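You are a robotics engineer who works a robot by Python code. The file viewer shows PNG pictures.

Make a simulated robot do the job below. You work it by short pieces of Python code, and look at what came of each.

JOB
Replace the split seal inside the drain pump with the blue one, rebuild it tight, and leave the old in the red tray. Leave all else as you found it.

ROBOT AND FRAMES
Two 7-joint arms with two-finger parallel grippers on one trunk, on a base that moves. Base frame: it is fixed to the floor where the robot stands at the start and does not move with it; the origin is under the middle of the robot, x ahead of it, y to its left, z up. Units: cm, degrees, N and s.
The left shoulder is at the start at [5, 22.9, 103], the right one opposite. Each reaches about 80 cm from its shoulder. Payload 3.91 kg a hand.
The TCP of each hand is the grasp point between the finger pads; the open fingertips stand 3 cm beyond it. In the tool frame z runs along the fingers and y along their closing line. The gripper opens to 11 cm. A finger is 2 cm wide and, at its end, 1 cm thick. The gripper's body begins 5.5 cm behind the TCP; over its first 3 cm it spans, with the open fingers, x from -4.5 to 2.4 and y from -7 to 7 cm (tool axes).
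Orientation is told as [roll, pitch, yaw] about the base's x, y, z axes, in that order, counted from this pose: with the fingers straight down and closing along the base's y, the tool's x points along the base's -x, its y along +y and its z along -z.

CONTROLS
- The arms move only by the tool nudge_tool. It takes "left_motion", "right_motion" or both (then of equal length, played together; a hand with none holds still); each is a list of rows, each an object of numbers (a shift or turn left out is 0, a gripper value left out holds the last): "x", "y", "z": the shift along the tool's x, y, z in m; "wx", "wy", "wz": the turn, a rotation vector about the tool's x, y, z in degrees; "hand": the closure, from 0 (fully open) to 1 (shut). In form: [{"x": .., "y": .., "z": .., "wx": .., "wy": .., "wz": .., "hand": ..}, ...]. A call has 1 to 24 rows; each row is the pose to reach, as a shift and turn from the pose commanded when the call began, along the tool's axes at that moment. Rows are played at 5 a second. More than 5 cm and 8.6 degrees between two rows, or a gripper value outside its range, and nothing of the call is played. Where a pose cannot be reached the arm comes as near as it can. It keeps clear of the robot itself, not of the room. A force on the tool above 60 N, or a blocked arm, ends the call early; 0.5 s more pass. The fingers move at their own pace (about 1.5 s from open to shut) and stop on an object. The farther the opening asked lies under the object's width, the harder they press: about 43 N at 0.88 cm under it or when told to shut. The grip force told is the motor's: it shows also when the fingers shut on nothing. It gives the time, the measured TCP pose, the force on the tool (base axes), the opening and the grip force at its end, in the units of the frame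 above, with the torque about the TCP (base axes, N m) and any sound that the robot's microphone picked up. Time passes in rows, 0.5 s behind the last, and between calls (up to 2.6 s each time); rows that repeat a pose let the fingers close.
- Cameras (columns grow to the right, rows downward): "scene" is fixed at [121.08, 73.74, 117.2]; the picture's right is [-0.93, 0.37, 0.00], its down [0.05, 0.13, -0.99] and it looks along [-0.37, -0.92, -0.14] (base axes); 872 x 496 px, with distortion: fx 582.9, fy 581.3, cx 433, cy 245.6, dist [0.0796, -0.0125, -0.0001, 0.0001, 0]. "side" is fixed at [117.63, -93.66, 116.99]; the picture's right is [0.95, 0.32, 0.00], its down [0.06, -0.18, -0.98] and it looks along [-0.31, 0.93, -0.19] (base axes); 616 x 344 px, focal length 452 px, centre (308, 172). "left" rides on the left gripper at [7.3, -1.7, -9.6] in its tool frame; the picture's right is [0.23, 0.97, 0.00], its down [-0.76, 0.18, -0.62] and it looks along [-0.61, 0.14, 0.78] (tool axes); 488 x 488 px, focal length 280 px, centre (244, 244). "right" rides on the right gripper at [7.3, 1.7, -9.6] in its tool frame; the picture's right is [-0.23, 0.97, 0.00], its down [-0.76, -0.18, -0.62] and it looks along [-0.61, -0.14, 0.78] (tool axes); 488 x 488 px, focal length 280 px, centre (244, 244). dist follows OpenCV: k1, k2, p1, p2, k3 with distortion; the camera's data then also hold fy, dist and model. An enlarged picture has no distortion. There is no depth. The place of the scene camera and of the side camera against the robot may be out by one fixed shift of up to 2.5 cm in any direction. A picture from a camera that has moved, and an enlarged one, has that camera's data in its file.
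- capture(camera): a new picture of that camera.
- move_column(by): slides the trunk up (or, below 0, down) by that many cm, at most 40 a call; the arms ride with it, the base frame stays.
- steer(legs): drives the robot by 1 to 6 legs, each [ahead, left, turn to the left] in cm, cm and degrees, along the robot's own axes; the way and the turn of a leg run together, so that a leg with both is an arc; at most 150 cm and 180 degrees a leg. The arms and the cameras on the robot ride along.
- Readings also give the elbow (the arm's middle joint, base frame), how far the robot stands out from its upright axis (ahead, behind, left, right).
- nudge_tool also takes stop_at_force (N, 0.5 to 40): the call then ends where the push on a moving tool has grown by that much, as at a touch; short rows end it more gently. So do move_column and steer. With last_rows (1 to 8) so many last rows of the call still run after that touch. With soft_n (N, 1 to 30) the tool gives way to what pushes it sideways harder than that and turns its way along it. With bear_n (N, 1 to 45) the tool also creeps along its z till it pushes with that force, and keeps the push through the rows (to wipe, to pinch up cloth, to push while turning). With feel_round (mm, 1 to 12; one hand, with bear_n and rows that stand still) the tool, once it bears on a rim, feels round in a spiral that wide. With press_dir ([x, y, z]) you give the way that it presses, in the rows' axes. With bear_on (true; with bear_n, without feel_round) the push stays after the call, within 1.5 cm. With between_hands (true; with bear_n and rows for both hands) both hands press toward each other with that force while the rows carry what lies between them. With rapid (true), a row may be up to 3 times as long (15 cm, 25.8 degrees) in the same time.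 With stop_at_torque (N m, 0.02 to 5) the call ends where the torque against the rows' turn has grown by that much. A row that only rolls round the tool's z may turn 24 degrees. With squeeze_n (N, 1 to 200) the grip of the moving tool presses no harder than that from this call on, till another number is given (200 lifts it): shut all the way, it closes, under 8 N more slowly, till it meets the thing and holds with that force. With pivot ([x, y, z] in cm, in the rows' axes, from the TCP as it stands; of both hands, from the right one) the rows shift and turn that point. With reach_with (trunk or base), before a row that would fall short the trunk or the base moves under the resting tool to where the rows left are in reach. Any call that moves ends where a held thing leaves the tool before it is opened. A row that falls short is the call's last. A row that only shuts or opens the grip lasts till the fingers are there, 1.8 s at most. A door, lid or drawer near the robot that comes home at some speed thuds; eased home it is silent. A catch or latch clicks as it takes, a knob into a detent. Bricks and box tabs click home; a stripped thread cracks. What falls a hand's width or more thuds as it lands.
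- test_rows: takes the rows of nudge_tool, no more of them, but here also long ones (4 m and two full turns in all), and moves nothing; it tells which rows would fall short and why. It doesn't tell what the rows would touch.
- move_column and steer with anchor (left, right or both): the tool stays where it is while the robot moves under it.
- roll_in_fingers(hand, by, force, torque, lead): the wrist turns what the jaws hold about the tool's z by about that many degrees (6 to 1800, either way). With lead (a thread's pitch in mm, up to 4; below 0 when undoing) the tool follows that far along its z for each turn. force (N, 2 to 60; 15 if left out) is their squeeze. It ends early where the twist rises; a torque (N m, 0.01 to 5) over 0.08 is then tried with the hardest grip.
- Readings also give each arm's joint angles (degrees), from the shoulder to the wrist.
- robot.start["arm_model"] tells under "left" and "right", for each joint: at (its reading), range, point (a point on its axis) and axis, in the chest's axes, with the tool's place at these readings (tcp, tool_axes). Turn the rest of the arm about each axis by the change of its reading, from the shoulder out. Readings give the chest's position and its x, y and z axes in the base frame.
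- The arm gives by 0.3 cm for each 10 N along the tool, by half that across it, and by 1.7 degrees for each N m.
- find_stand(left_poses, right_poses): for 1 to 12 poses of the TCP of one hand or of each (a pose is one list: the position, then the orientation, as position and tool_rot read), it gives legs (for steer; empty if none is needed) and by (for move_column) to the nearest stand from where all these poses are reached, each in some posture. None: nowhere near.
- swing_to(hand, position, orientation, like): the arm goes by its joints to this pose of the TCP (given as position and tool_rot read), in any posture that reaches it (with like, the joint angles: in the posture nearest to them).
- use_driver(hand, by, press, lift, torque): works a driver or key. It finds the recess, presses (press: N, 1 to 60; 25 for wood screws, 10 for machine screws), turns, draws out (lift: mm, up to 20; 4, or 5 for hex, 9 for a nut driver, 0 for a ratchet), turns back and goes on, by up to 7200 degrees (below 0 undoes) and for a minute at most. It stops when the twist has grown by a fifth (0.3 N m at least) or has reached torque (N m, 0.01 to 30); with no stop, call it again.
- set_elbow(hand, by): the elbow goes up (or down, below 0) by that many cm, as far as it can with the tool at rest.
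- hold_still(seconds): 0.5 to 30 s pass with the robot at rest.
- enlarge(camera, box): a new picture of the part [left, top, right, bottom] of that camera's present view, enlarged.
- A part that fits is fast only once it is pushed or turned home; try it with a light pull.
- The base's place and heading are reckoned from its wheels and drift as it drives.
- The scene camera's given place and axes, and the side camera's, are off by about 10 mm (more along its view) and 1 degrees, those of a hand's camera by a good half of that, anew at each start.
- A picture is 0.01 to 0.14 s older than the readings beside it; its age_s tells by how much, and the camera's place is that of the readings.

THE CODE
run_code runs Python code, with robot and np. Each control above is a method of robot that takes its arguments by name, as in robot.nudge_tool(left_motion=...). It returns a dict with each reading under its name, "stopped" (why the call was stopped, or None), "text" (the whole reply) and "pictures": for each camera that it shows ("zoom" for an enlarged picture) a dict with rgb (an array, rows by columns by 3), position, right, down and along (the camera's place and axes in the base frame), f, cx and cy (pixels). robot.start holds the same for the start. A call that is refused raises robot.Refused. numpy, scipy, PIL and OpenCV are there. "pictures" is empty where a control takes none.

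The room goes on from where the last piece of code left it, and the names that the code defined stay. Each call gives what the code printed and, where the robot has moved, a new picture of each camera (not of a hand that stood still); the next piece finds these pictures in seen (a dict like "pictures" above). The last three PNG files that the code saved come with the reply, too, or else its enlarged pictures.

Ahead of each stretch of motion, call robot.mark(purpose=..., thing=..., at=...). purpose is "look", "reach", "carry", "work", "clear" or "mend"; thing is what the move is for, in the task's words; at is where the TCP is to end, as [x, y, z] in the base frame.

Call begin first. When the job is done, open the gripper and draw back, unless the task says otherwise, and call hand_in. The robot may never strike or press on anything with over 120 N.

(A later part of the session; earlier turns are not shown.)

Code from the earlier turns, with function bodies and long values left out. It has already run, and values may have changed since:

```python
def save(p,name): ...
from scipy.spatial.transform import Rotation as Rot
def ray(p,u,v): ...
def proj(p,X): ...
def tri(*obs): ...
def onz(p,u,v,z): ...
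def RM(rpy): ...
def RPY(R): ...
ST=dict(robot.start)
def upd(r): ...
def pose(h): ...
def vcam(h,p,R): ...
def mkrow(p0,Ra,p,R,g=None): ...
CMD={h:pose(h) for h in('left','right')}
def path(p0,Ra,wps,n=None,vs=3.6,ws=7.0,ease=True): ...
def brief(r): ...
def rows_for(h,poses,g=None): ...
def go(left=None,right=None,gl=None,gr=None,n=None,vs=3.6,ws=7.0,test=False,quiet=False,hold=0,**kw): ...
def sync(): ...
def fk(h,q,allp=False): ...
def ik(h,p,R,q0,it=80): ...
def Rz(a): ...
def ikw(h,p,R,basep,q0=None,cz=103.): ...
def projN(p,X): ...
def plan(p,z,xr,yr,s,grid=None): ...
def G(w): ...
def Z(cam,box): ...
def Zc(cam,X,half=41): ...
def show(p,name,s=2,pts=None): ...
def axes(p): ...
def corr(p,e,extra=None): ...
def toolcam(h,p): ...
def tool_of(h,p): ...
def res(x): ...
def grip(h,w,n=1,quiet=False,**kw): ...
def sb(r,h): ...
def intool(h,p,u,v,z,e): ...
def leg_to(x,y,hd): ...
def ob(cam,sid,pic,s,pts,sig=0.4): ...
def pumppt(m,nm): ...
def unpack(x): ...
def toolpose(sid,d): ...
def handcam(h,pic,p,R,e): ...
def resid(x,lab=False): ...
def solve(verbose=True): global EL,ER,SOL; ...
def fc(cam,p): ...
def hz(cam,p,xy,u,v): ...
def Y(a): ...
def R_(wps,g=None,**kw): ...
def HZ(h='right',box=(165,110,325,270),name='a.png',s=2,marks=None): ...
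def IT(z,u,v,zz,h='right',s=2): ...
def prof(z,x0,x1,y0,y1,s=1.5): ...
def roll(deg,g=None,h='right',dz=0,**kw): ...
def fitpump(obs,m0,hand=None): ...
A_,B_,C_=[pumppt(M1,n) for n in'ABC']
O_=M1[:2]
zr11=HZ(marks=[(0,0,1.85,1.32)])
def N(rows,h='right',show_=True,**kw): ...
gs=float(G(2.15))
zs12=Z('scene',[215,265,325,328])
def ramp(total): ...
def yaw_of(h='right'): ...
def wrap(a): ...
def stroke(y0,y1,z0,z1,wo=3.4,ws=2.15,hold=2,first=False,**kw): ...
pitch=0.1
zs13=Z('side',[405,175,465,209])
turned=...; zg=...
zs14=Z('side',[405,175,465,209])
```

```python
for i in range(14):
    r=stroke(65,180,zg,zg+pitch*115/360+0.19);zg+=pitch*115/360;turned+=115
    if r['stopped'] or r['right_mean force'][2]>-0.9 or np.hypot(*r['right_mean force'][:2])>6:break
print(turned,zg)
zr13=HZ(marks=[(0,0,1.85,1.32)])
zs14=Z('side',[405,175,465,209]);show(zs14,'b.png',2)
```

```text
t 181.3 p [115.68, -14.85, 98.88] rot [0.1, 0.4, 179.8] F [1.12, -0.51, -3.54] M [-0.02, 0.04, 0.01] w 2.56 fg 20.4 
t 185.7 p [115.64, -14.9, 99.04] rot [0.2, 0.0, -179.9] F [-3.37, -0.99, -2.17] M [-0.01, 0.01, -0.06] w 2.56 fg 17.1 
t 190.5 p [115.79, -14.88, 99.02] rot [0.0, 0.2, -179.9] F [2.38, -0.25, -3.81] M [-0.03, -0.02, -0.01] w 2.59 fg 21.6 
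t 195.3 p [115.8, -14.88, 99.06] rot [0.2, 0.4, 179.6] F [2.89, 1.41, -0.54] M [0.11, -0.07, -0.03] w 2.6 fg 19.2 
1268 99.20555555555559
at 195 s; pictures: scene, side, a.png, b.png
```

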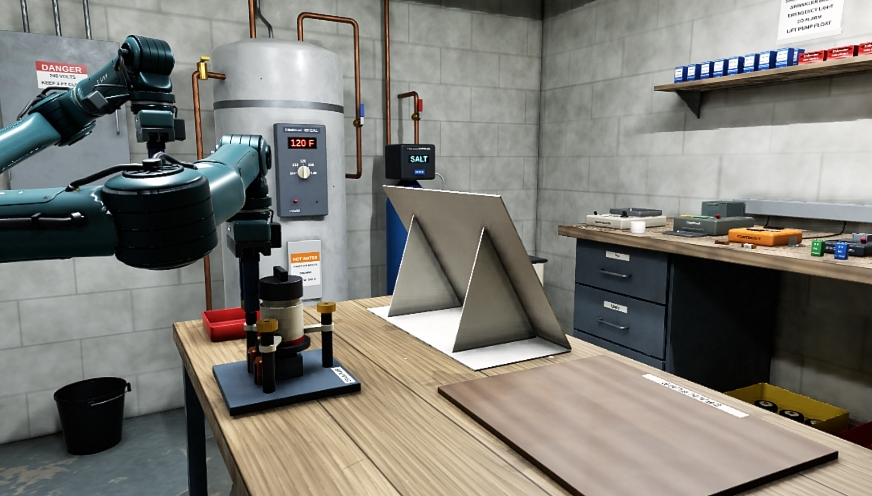

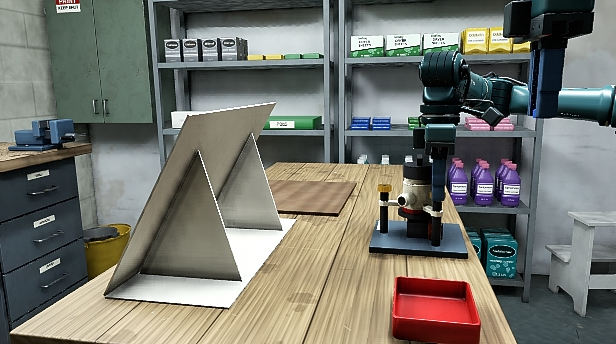

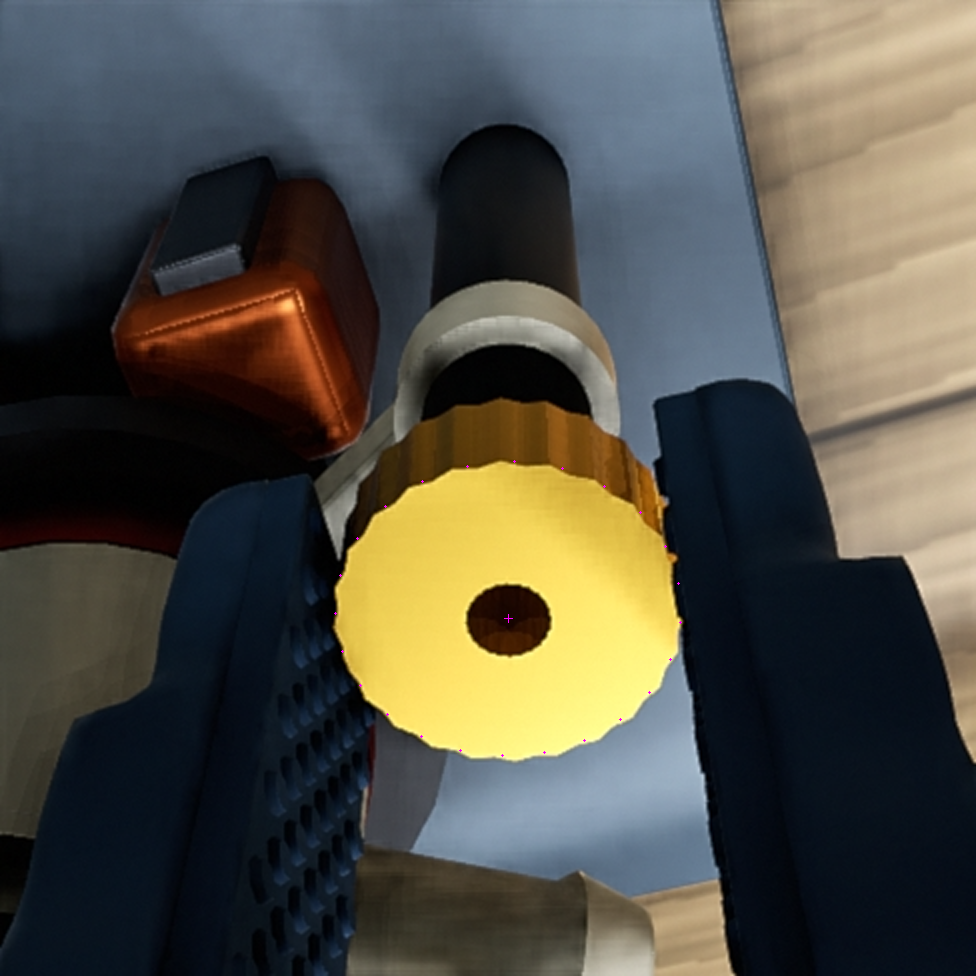

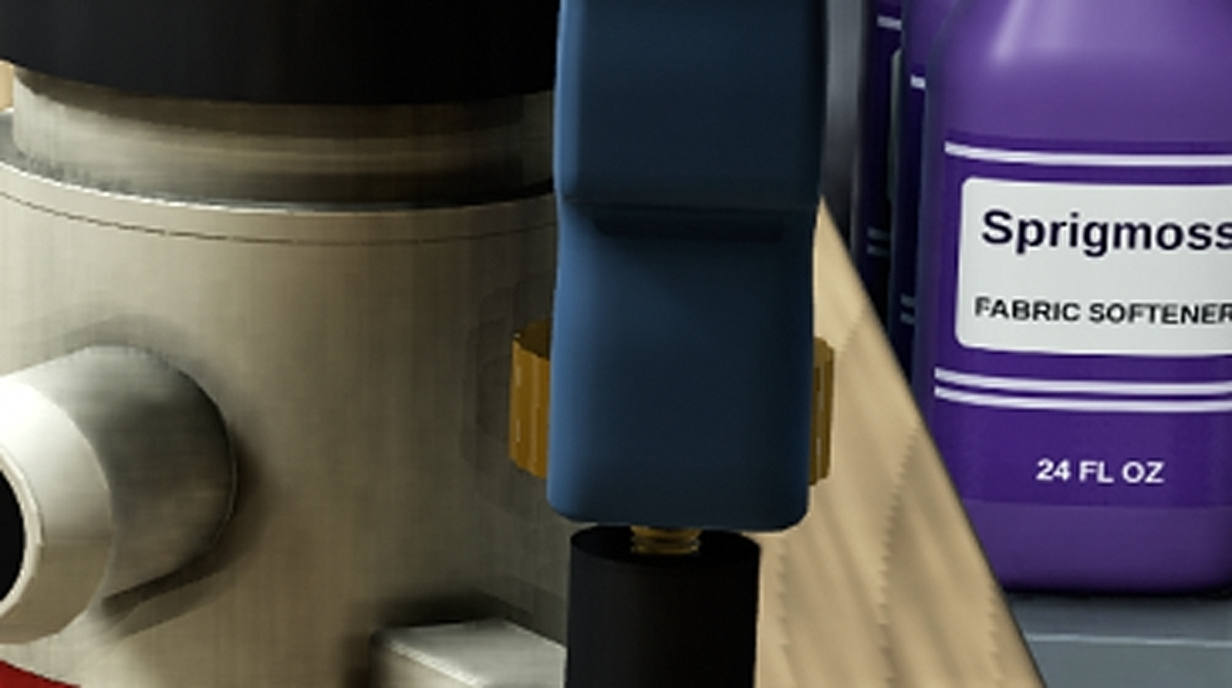

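```python
def stroke(y0,y1,z0,z1,pull=0,wo=3.4,ws=2.15,hold=2,first=False,**kw):
    p,R=CMD['right'];y=yaw_of();rows=[];b=0;dz0=0
    if not first:
        b=-wrap(y0-y);dz0=-(z0-p[2])/100
        rows.append(dict(hand=float(G(wo))))
        for a in ramp(b):rows.append(dict(wz=float(a),z=float(dz0*a/b),hand=float(G(wo))))
    rows.append(dict(wz=float(b),z=float(dz0),hand=float(G(ws))))
    t=-(y1-y0);dz1=-(z1-z0)/100
    for a in ramp(t):rows.append(dict(wz=float(b+a),z=float(dz0+dz1*a/t),hand=float(G(ws))))
    if pull:rows.append(dict(rows[-1],z=float(rows[-1]['z']-pull/100)))
    rows+=[rows[-1]]*hold
    return N(rows,**kw)
def lift_test(d=0.17):
    r=N([dict(z=-d/100)]*3);return r['right_mean force'][2]
def undo(y0,y1,nmax,first=False,check_from=0):
    global zg,turned
    for i in range(nmax):
        chk=turned+(y1-y0)>=check_from
        dz=pitch*(y1-y0)/360
        r=stroke(y0,y1,zg,zg+dz,pull=0.2 if chk else 0,hold=2 if chk else 0,first=(first and i==0));zg+=dz;turned+=y1-y0
        if r['stopped']:return 'stopped'
        F=r.get('right_mean force',r['right_contact_force'])
        if np.hypot(*F[:2])>7:return 'side force'
        if chk and F[2]>-1.2 and lift_test()>-1.2:return 'free'
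    return 'on'
f=lift_test()
res_='free' if f>-1.2 else undo(65,180,12)
print(res_,turned,zg)
zr13=HZ(marks=[(0,0,1.85,1.32)])
zs14=Z('side',[405,175,465,209]);show(zs14,'b.png',2)
```

```text
t 196.0 p [115.8, -14.88, 99.07] rot [0.2, 0.5, 179.7] F [3.55, 1.01, -4.28] M [0.13, -0.02, -0.07] w 2.6 fg 19.9 
t 201.4 p [115.81, -14.88, 99.06] rot [0.0, 0.4, 179.7] F [2.36, -0.46, -2.17] M [-0.05, -0.13, -0.03] w 2.6 fg 21.4 
t 206.0 p [115.7, -14.96, 99.34] rot [0.1, 0.2, -179.9] F [0.12, 0.02, -0.17] M [-0.03, 0.0, 0.05] w 2.6 fg 20.9 
t 206.7 p [115.64, -14.88, 99.44] rot [0.1, 0.1, 180.0] F [-0.5, 0.16, -0.46] M [0.0, -0.01, 0.0] w 2.6 fg 20.5 
free 1498 99.26944444444449
at 207 s; pictures: scene, right, side, a.png, b.png
```

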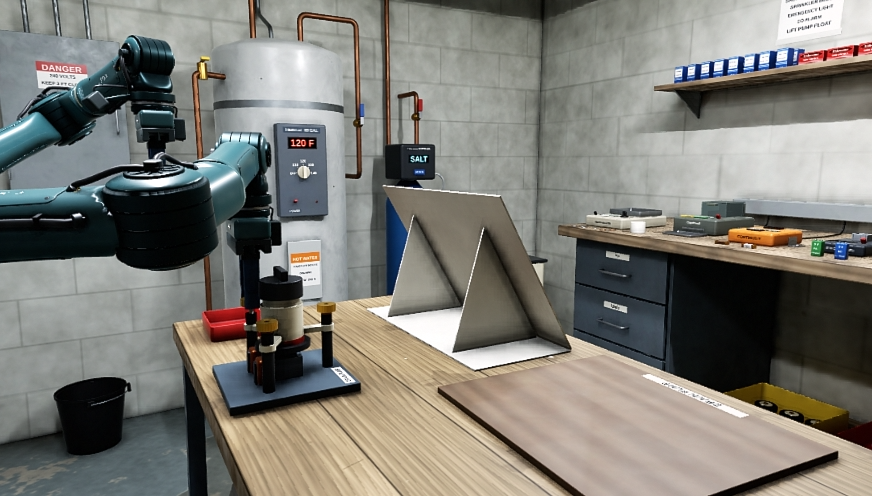

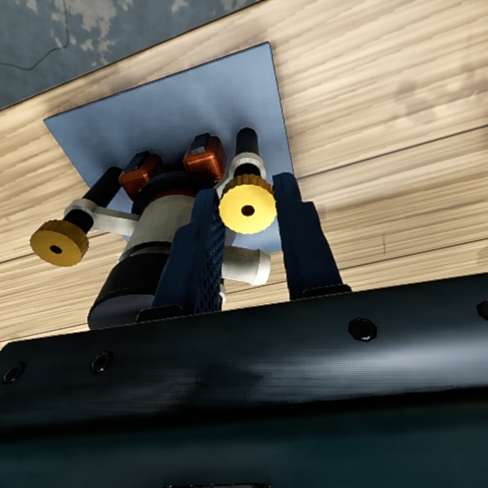

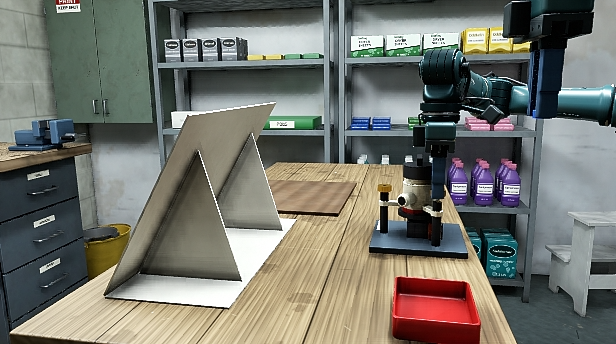

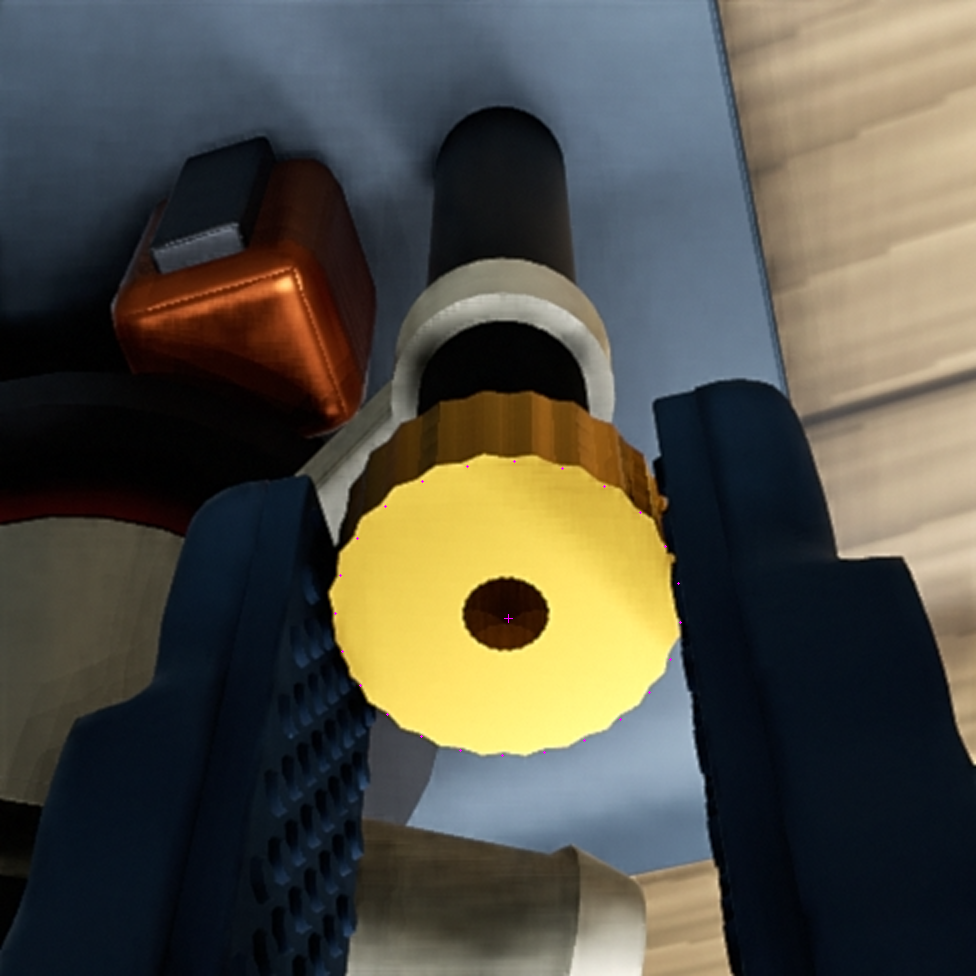

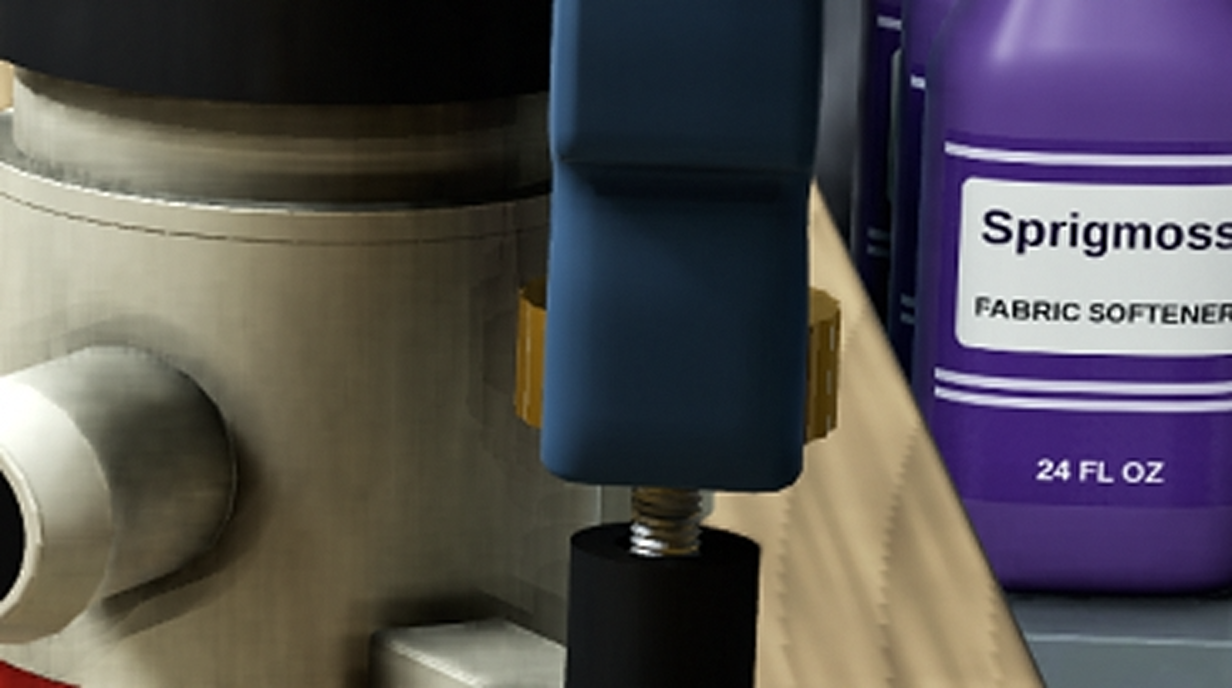

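```python
PARK={'nB':(114.5,9.5),'nC':(114.3,13.7),'nA':(114.0,17.9),'sB':(108.3,9.5),'sC':(108.0,13.5),'sA':(107.7,17.5),'cap':(102.5,9),'imp':(102.2,15),'hous':(109,29)}
GR={'nB':dict(yaw=180,z=zg)}
def down(d,f=2,step=0.1,h='right',**kw):
    n=int(round(d/step));r=N([dict(z=d/100*(i+1)/n) for i in range(n)],h=h,stop_at_force=f,**kw)
    return r
def meas(h='right'):
    """mean of the pose readings at hand"""
    p,R=pose(h);pc,Rc=tool_of(h,robot.capture(camera=h)['pictures'][h]);return (p+pc)/2,R
x,y=PARK['nB']
robot.mark(purpose='carry',thing='first thumb nut',at=[x,y,89.6])
r=R_([(B_[0],B_[1],104,180),(B_[0]+0.6,B_[1]+2.5,107.3,165),(115.3,2,106,115),(x,y,96,92),(x,y,90.3,90)])
print(CMD['right'][0],meas()[0])
r=down(1.1)
print(meas()[0])
zr=HZ(marks=[(0,0,1.85,1.32)])
zs=Zc('scene',[110.5,12,88],45);show(zs,'b.png',1)
```

```text
t 210.8 right | position: [114.56, 9.45, 90.0] tool_rot: [-0.2, 0.2, 90.0] contact_force: [-0.9, 0.1, -1.4] moment: [0.01, 0.0, 0.0] gripper_width: 2.6 finger_force: 20.9 | stopped: None | 
[114.5   9.5  90.3] [114.52   9.52  90.04]
t 213.3 p [114.43, 9.48, 89.28] rot [-0.2, 0.3, 90.2] F [-0.2, -0.8, -1.1] M [-0.02, -0.01, -0.03] w 2.6 fg 21.0 stopped in row 10 (right hand): the force on the tool changed by as much as was asked; the commanded pose now lies on the row's line, as far along as the tool got stopped in row 10 (right hand): the force on the tool changed by as much as was asked; the commanded pose now lies on the row's line, as far along as the tool got
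[114.41   9.56  89.33]
at 213 s; pictures: scene, right, side, a.png, b.png
```

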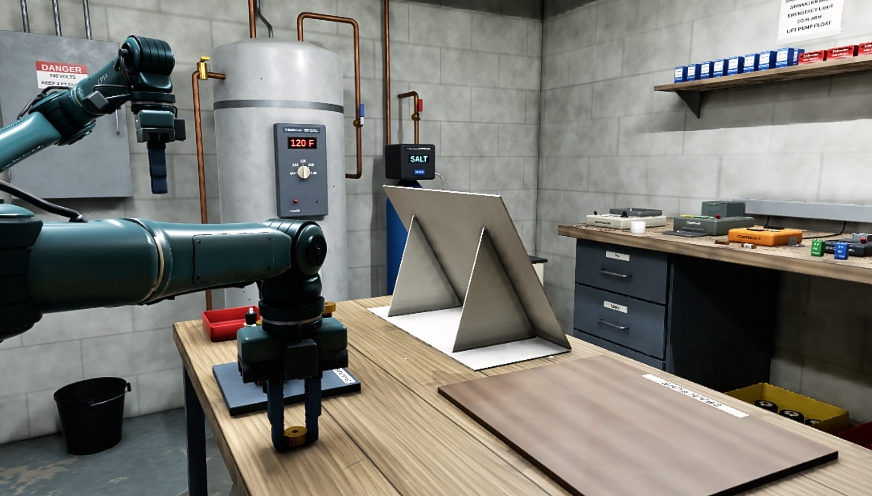

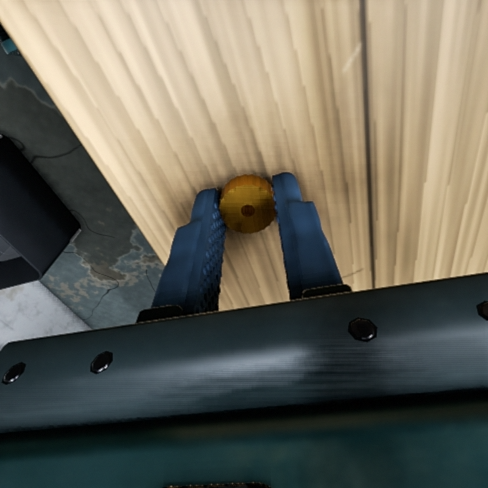

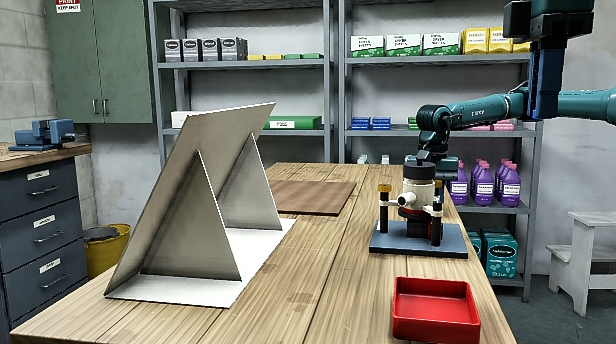

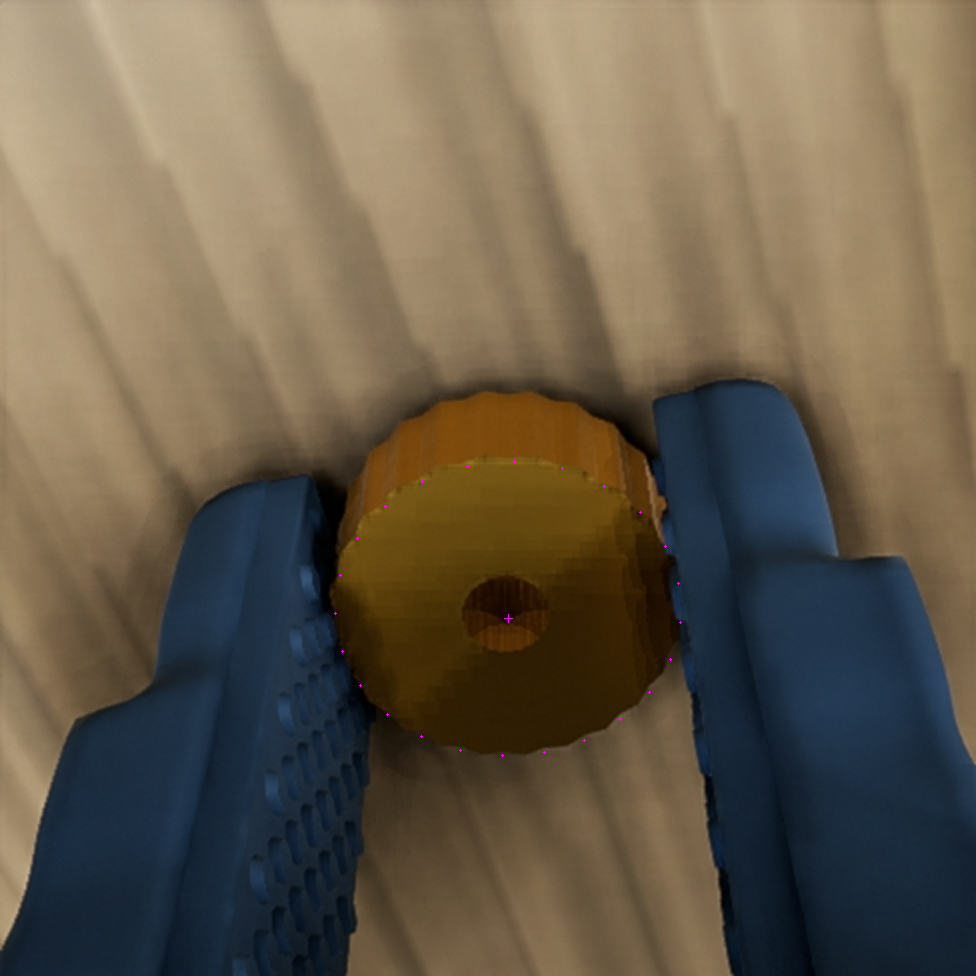

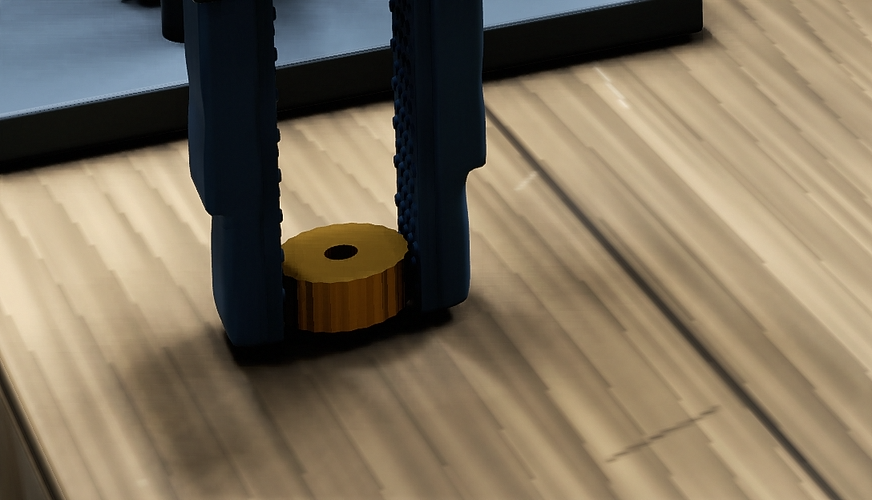

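```python
CMD['right']=(np.array([x,y,89.57]),Y(90))
PZ={'nB':89.57}
robot.mark(purpose='clear',thing='first thumb nut',at=[x,y,95])
r=N([dict(hand=float(G(3.9)))])
robot.mark(purpose='reach',thing='second thumb nut',at=[C_[0],C_[1],98.9])
r=R_([(x,y,94,88),(114.9,3.5,101.5,50),(C_[0],C_[1]+0.6,102.3,12),(C_[0],C_[1],101,6),(C_[0],C_[1],98.9,5)],vs=3.0)
zr=HZ(marks=[(0,0,1.85,1.32)])
zs=Z('scene',[215,275,325,338]);show(zs,'b.png',1.5)
```

```text
t 214.0 p [114.48, 9.49, 89.28] rot [-0.2, 0.4, 89.9] F [0.17, -0.41, -0.19] M [-0.02, -0.02, -0.02] w 3.9 fg 0.0 
t 217.9 right | position: [115.1, -3.85, 98.49] tool_rot: [-0.1, -0.2, 4.8] contact_force: [-0.2, 0.7, 1.4] moment: [-0.06, 0.04, 0.02] gripper_width: 3.9 finger_force: 0.0 | stopped: None |
at 218 s; pictures: scene, right, side, a.png, b.png
```

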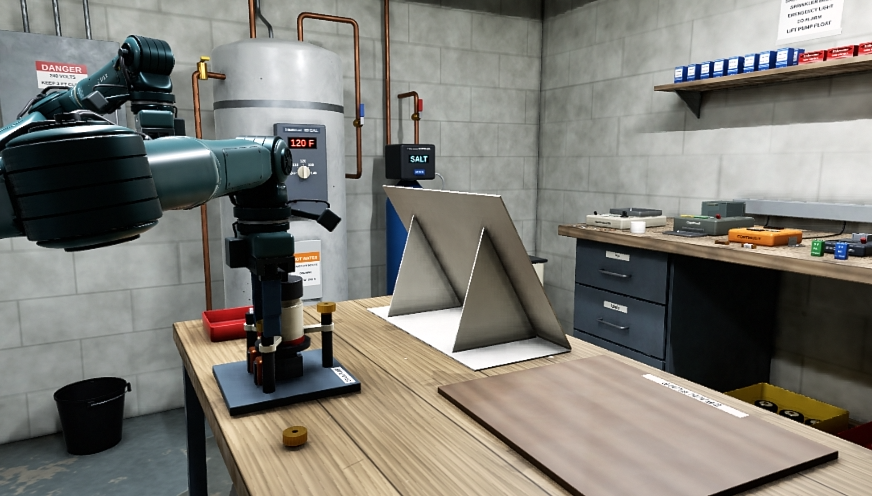

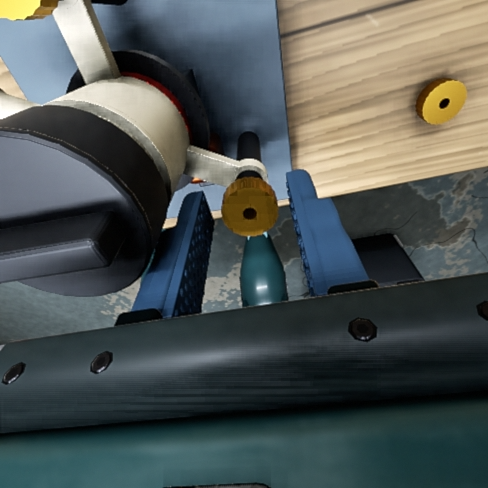

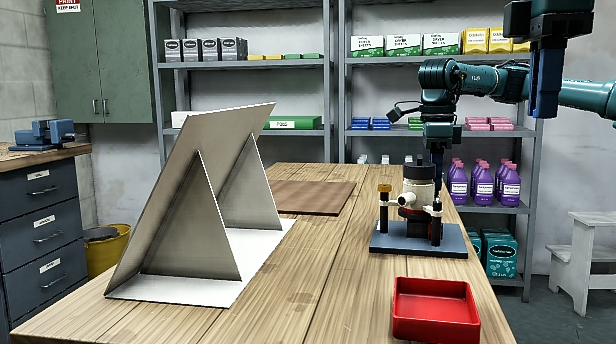

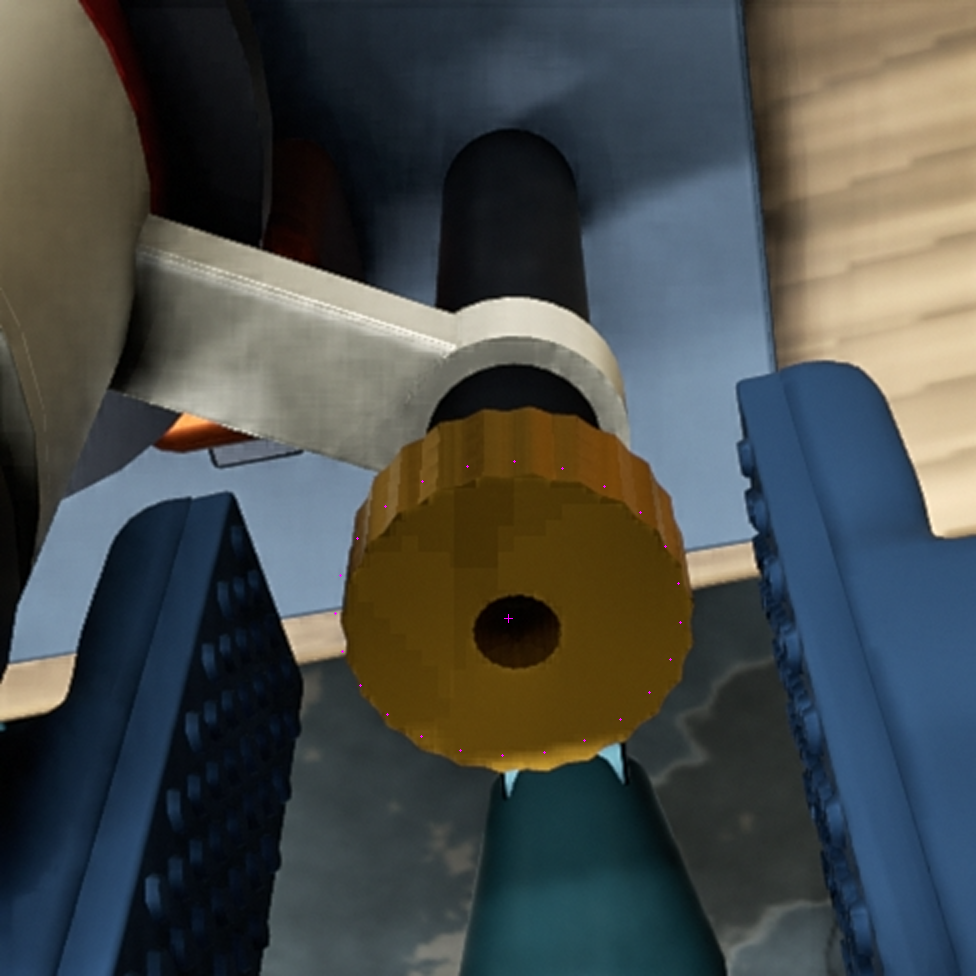

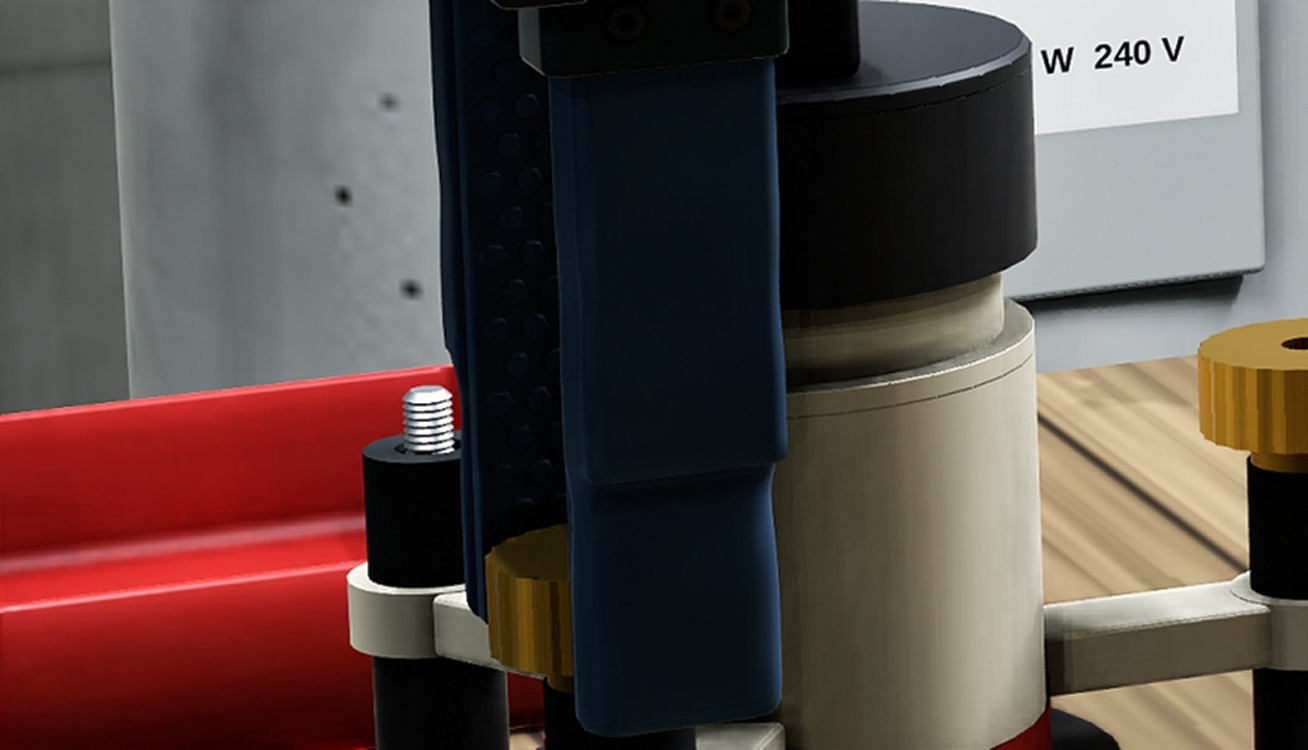

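```python
Rt=CMD['right'][1];fo_=C_+Rt@np.array([0,2.95,0])
print('tip z',hz('scene',zs,fo_,680/1.5,733/1.5), meas()[0], [IT(zr,517,631,z_) for z_ in(1.6,1.7,1.85)],[np.linalg.norm(IT(zr,342,622,z_)-IT(zr,693,626,z_)) for z_ in(1.6,1.7,1.85)],np.linalg.norm(IT(zr11,333,610,1.85)-IT(zr11,683,618,1.85)))
print('stud tip',hz('scene',zs,B_,427/1.5,389/1.5))
d=IT(zr,517,631,1.68)
robot.mark(purpose='work',thing='second thumb nut',at=[C_[0],C_[1],99.3])
r=N([dict(x=d[0]/100,y=d[1]/100,z=-0.002,hand=float(G(3.3)))])
CMD['right']=(np.array([C_[0],C_[1],98.87]),Y(5))
r=N([dict(hand=float(G(1.7)))],squeeze_n=45)
for a in(1.5,2,3):
    r=N([dict(wz=-a)])
```

```text
tip z (np.float64(95.74), np.float64(0.03)) [115.08  -3.88  98.54] [array([0.02, 0.07, 1.6 ]), array([-0.04,  0.06,  1.7 ]), array([-0.13,  0.04,  1.85])] [np.float64(2.6345820553549606), np.float64(2.6588465222550917), np.float64(2.695243222605289)] 2.6768783423224534
stud tip (np.float64(96.3), np.float64(-0.02))
t 218.6 p [115.25, -3.88, 98.64] rot [-0.1, -0.2, 4.7] F [0.3, 0.1, 0.2] M [0.03, 0.0, -0.02] w 3.27 fg 0.1 
t 219.2 p [115.25, -3.9, 98.65] rot [-0.1, -0.2, 4.8] F [-0.19, -0.04, -0.29] M [-0.02, 0.0, -0.02] w 2.6 fg 38.8 
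t 219.7 p [115.25, -3.9, 98.65] rot [-0.1, -0.2, 6.0] F [0.9, -0.8, 0.3] M [-0.01, -0.06, -0.09] w 2.6 fg 38.7 
t 220.1 p [115.25, -3.9, 98.66] rot [-0.1, -0.1, 8.1] F [0.9, -1.0, -0.2] M [-0.01, 0.01, -0.1] w 2.6 fg 38.6 
t 220.6 p [115.25, -3.91, 98.66] rot [-0.1, -0.2, 11.1] F [-2.3, 1.0, -0.7] M [0.0, -0.01, -0.12] w 2.6 fg 39.0
at 221 s; pictures: scene, right, side
```

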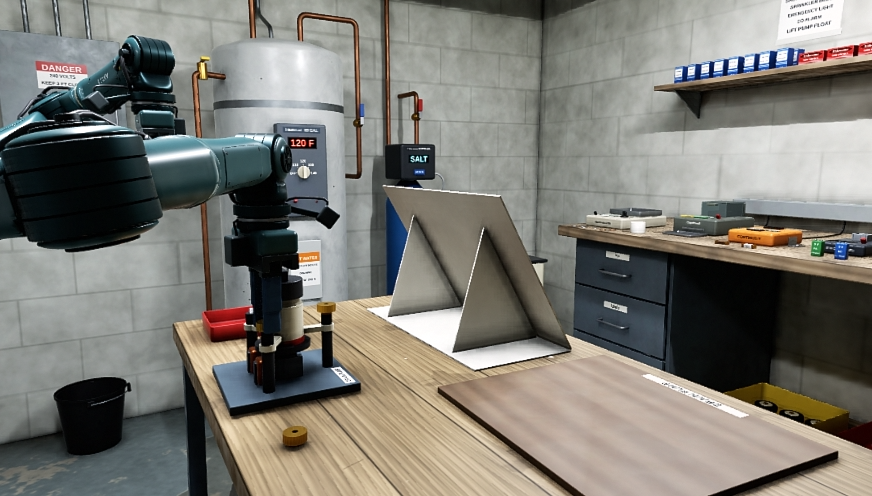

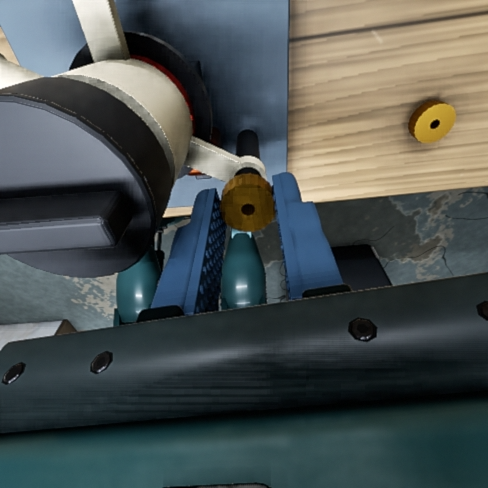

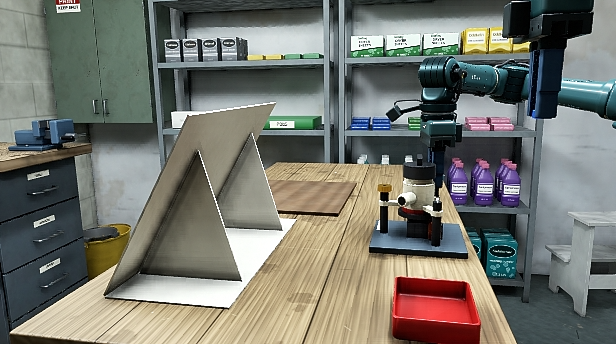

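```python
t=-(120-yaw_of())
r=N([dict(wz=float(a),z=-0.0003*a/t) for a in ramp(t)])
zg=98.9;turned=115
res_=undo(5,120,16,check_from=1260)
print(res_,turned,zg)
zr=HZ(marks=[(0,0,1.85,1.32)])
zs=Z('scene',[215,275,325,338]);show(zs,'b.png',1.5)
```

```text
t 222.2 p [115.25, -3.91, 98.69] rot [-0.1, 0.0, 120.0] F [-0.2, 0.8, -0.7] M [0.01, -0.02, -0.02] w 2.6 fg 38.3 
t 226.4 p [115.23, -3.7, 98.95] rot [-0.1, -0.2, 119.7] F [0.5, 4.2, 2.7] M [0.09, -0.04, -0.05] w 2.61 fg 20.8 
t 230.9 p [115.23, -3.67, 98.99] rot [0.0, 0.1, 120.1] F [-3.0, 0.9, 0.2] M [0.13, -0.12, -0.01] w 2.55 fg 20.6 
t 234.9 p [115.22, -3.68, 98.98] rot [-0.1, -0.1, 120.0] F [-1.9, 1.1, -0.8] M [0.02, 0.06, -0.04] w 2.58 fg 17.3 
t 238.9 p [115.2, -3.82, 99.02] rot [-0.1, -0.1, 120.0] F [0.2, 2.6, 0.4] M [0.02, 0.02, -0.03] w 2.57 fg 20.8 
t 242.9 p [115.19, -3.8, 99.02] rot [-0.1, 0.2, 120.1] F [-0.6, 0.1, 0.4] M [-0.04, -0.04, -0.01] w 2.6 fg 21.3 
t 247.0 p [115.2, -3.81, 99.07] rot [0.0, 0.1, 120.2] F [0.0, 0.2, 1.8] M [0.05, 0.0, 0.01] w 2.61 fg 20.8 
t 251.0 p [115.12, -3.83, 99.02] rot [0.1, -0.2, 119.4] F [-2.4, 3.4, 0.4] M [0.1, -0.02, -0.01] w 2.59 fg 20.6 
t 255.4 p [115.11, -3.84, 99.06] rot [-0.1, 0.0, 119.6] F [-1.5, 3.9, -0.1] M [-0.01, 0.0, -0.02] w 2.57 fg 21.2 
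t 259.7 p [115.24, -3.81, 99.13] rot [0.1, -0.3, 120.1] F [-1.0, 2.4, 0.3] M [0.07, 0.01, -0.04] w 2.57 fg 17.7 
t 264.1 p [115.26, -3.85, 99.09] rot [-0.1, 0.1, 120.0] F [-3.03, 1.36, -2.33] M [0.0, 0.05, -0.04] w 2.56 fg 21.4 
t 268.4 p [115.24, -3.81, 99.15] rot [0.0, -0.1, 119.8] F [-2.5, 0.91, -4.19] M [0.01, 0.06, -0.03] w 2.63 fg 21.3 
t 273.6 p [115.18, -3.85, 99.26] rot [0.0, 0.3, 120.0] F [-0.18, 0.67, 0.35] M [0.0, 0.01, 0.02] w 2.63 fg 22.0 
t 274.3 p [115.36, -3.92, 99.61] rot [0.0, 0.3, 119.9] F [0.26, -0.2, -0.23] M [-0.02, -0.03, -0.01] w 2.63 fg 21.6 
free 1495 99.28333333333339
at 274 s; pictures: scene, right, side, a.png, b.png
```

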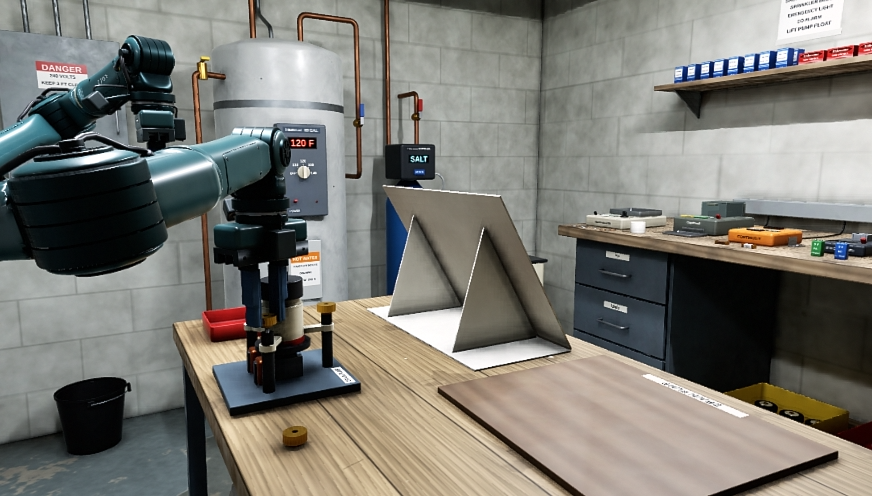

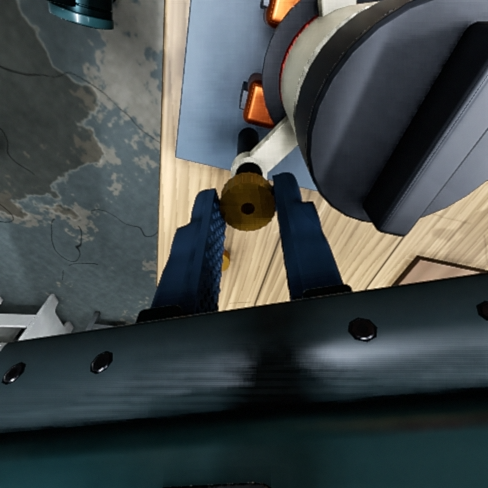

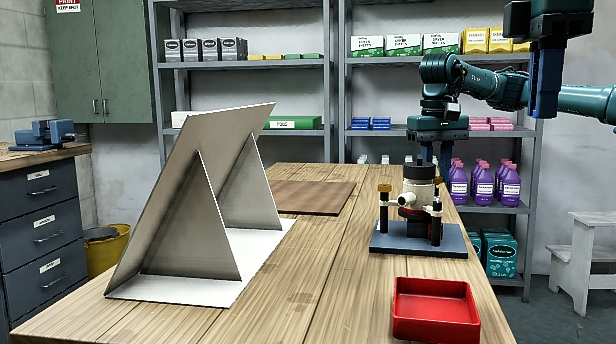

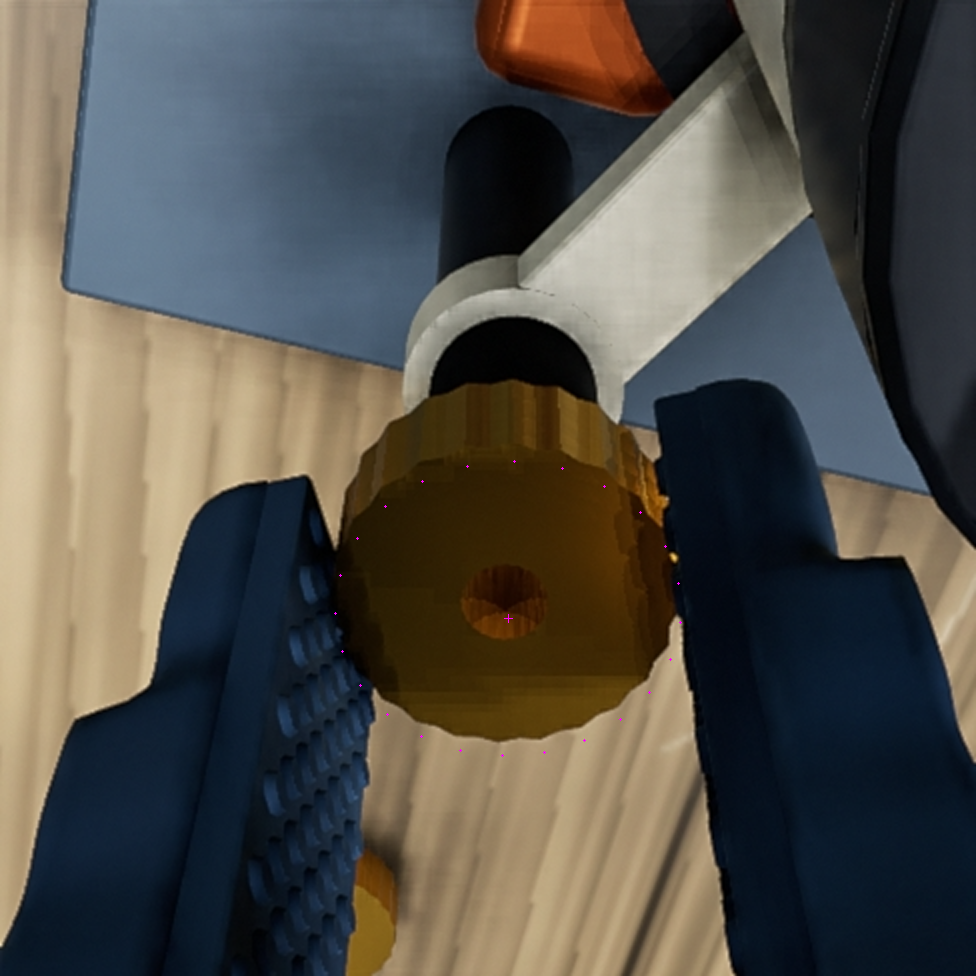

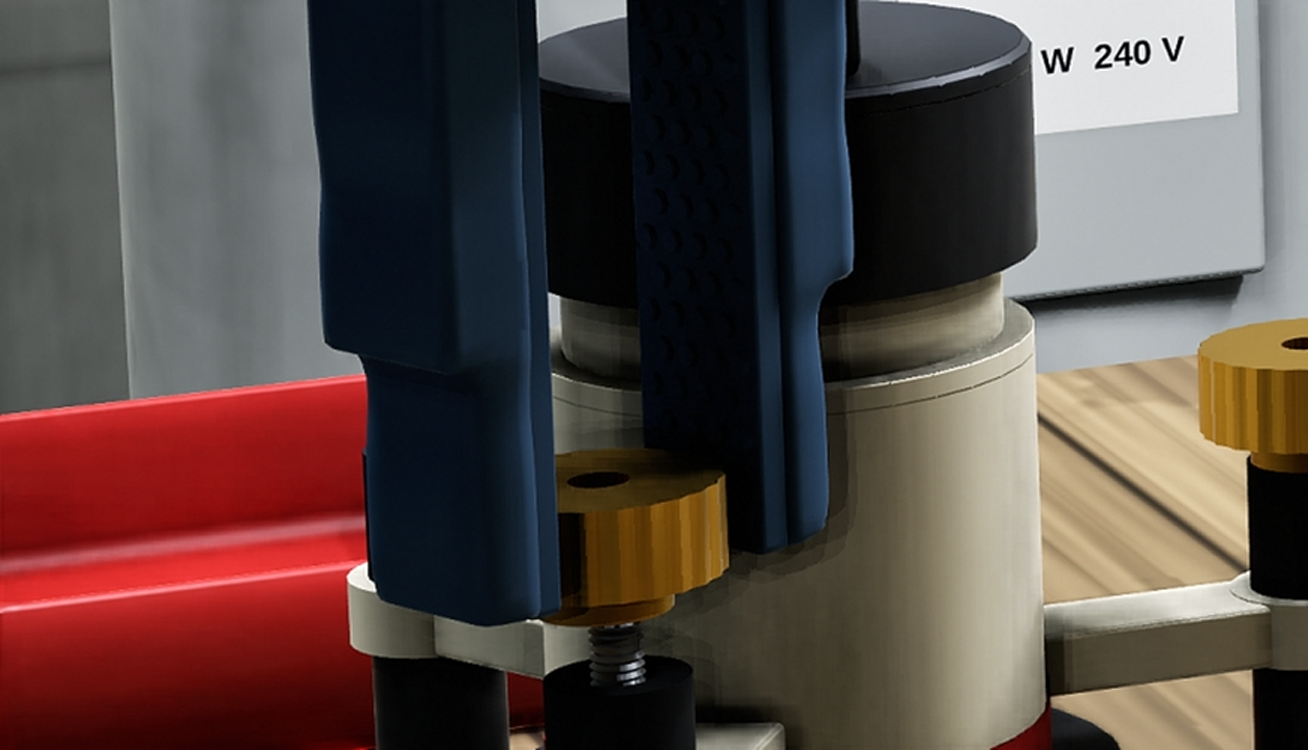

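```python
def settle(fmin=0.7,step=0.12,n=4):
    """ease down until the table bears"""
    r=None
    for i in range(n):
        F=ST['right_mean force'][2]
        if F>fmin:break
        r=N([dict(z=step/100)]*3)
    return CMD['right'][0][2]
x,y=PARK['nC']
robot.mark(purpose='carry',thing='second thumb nut',at=[x,y,89.5])
r=R_([(C_[0],C_[1],101.8,120),(115,1.5,102.3,112),(x,y-1,96,92),(x,y,92,90),(x,y,89.45,90)],vs=2.6,hold=2);print(r['right_mean force'])
PZ['nC']=settle()
zr=HZ(marks=[(0,0,1.85,1.32)],name='c.png')
robot.mark(purpose='clear',thing='second thumb nut',at=[x,y,95])
r=N([dict(hand=float(G(3.9)))])
robot.mark(purpose='reach',thing='third thumb nut',at=[A_[0],A_[1],98.9])
wp=[(x,y,94,86),(110,6,101,35),(105.0,-3,103,-25),(A_[0]-0.2,A_[1]+0.5,102.3,-52),(A_[0],A_[1],101,-55),(A_[0],A_[1],98.9,-55)]
go(right=[(np.array(w[:3]),Y(w[3])) for w in wp],test=True)
# clearance of the fingers from the cap along this path
def clear(wps,w,n=None):
    ps=path(*CMD['right'],[(np.array(q[:3],float),Y(q[3])) for q in wps],n=60);m=99
    for p,R in ps:
        for sy in(-1,1):
            for yy in(w/2,w/2+1.45):
                for xx in(-1.1,0,1.1):
                    q=p+R@[xx,sy*yy,3]
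                    m=min(m,max(np.hypot(*(q[:2]-O_))-2.95,q[2]-102.7))
    return round(m,2)
print(clear(wp,3.9))
```

```text
t 277.4 right | position: [114.52, 13.81, 89.44] tool_rot: [-0.1, 0.3, 90.2] contact_force: [1.1, 0.1, 1.6] moment: [0.02, -0.04, 0.02] gripper_width: 2.63 finger_force: 22.2 | stopped: None | 
[0.16, 0.17, 0.31]
t 278.1 p [114.52, 13.81, 89.44] rot [-0.1, 0.3, 90.2] F [0.0, 0.13, 2.78] M [0.04, -0.03, 0.03] w 2.63 fg 21.7 
t 278.7 p [114.45, 13.84, 89.18] rot [-0.1, 0.3, 89.6] F [-0.13, -0.27, 1.31] M [0.01, -0.01, -0.01] w 3.91 fg 0.2 
every row is in reach
0.08
at 279 s; pictures: scene, right, side, c.png
```

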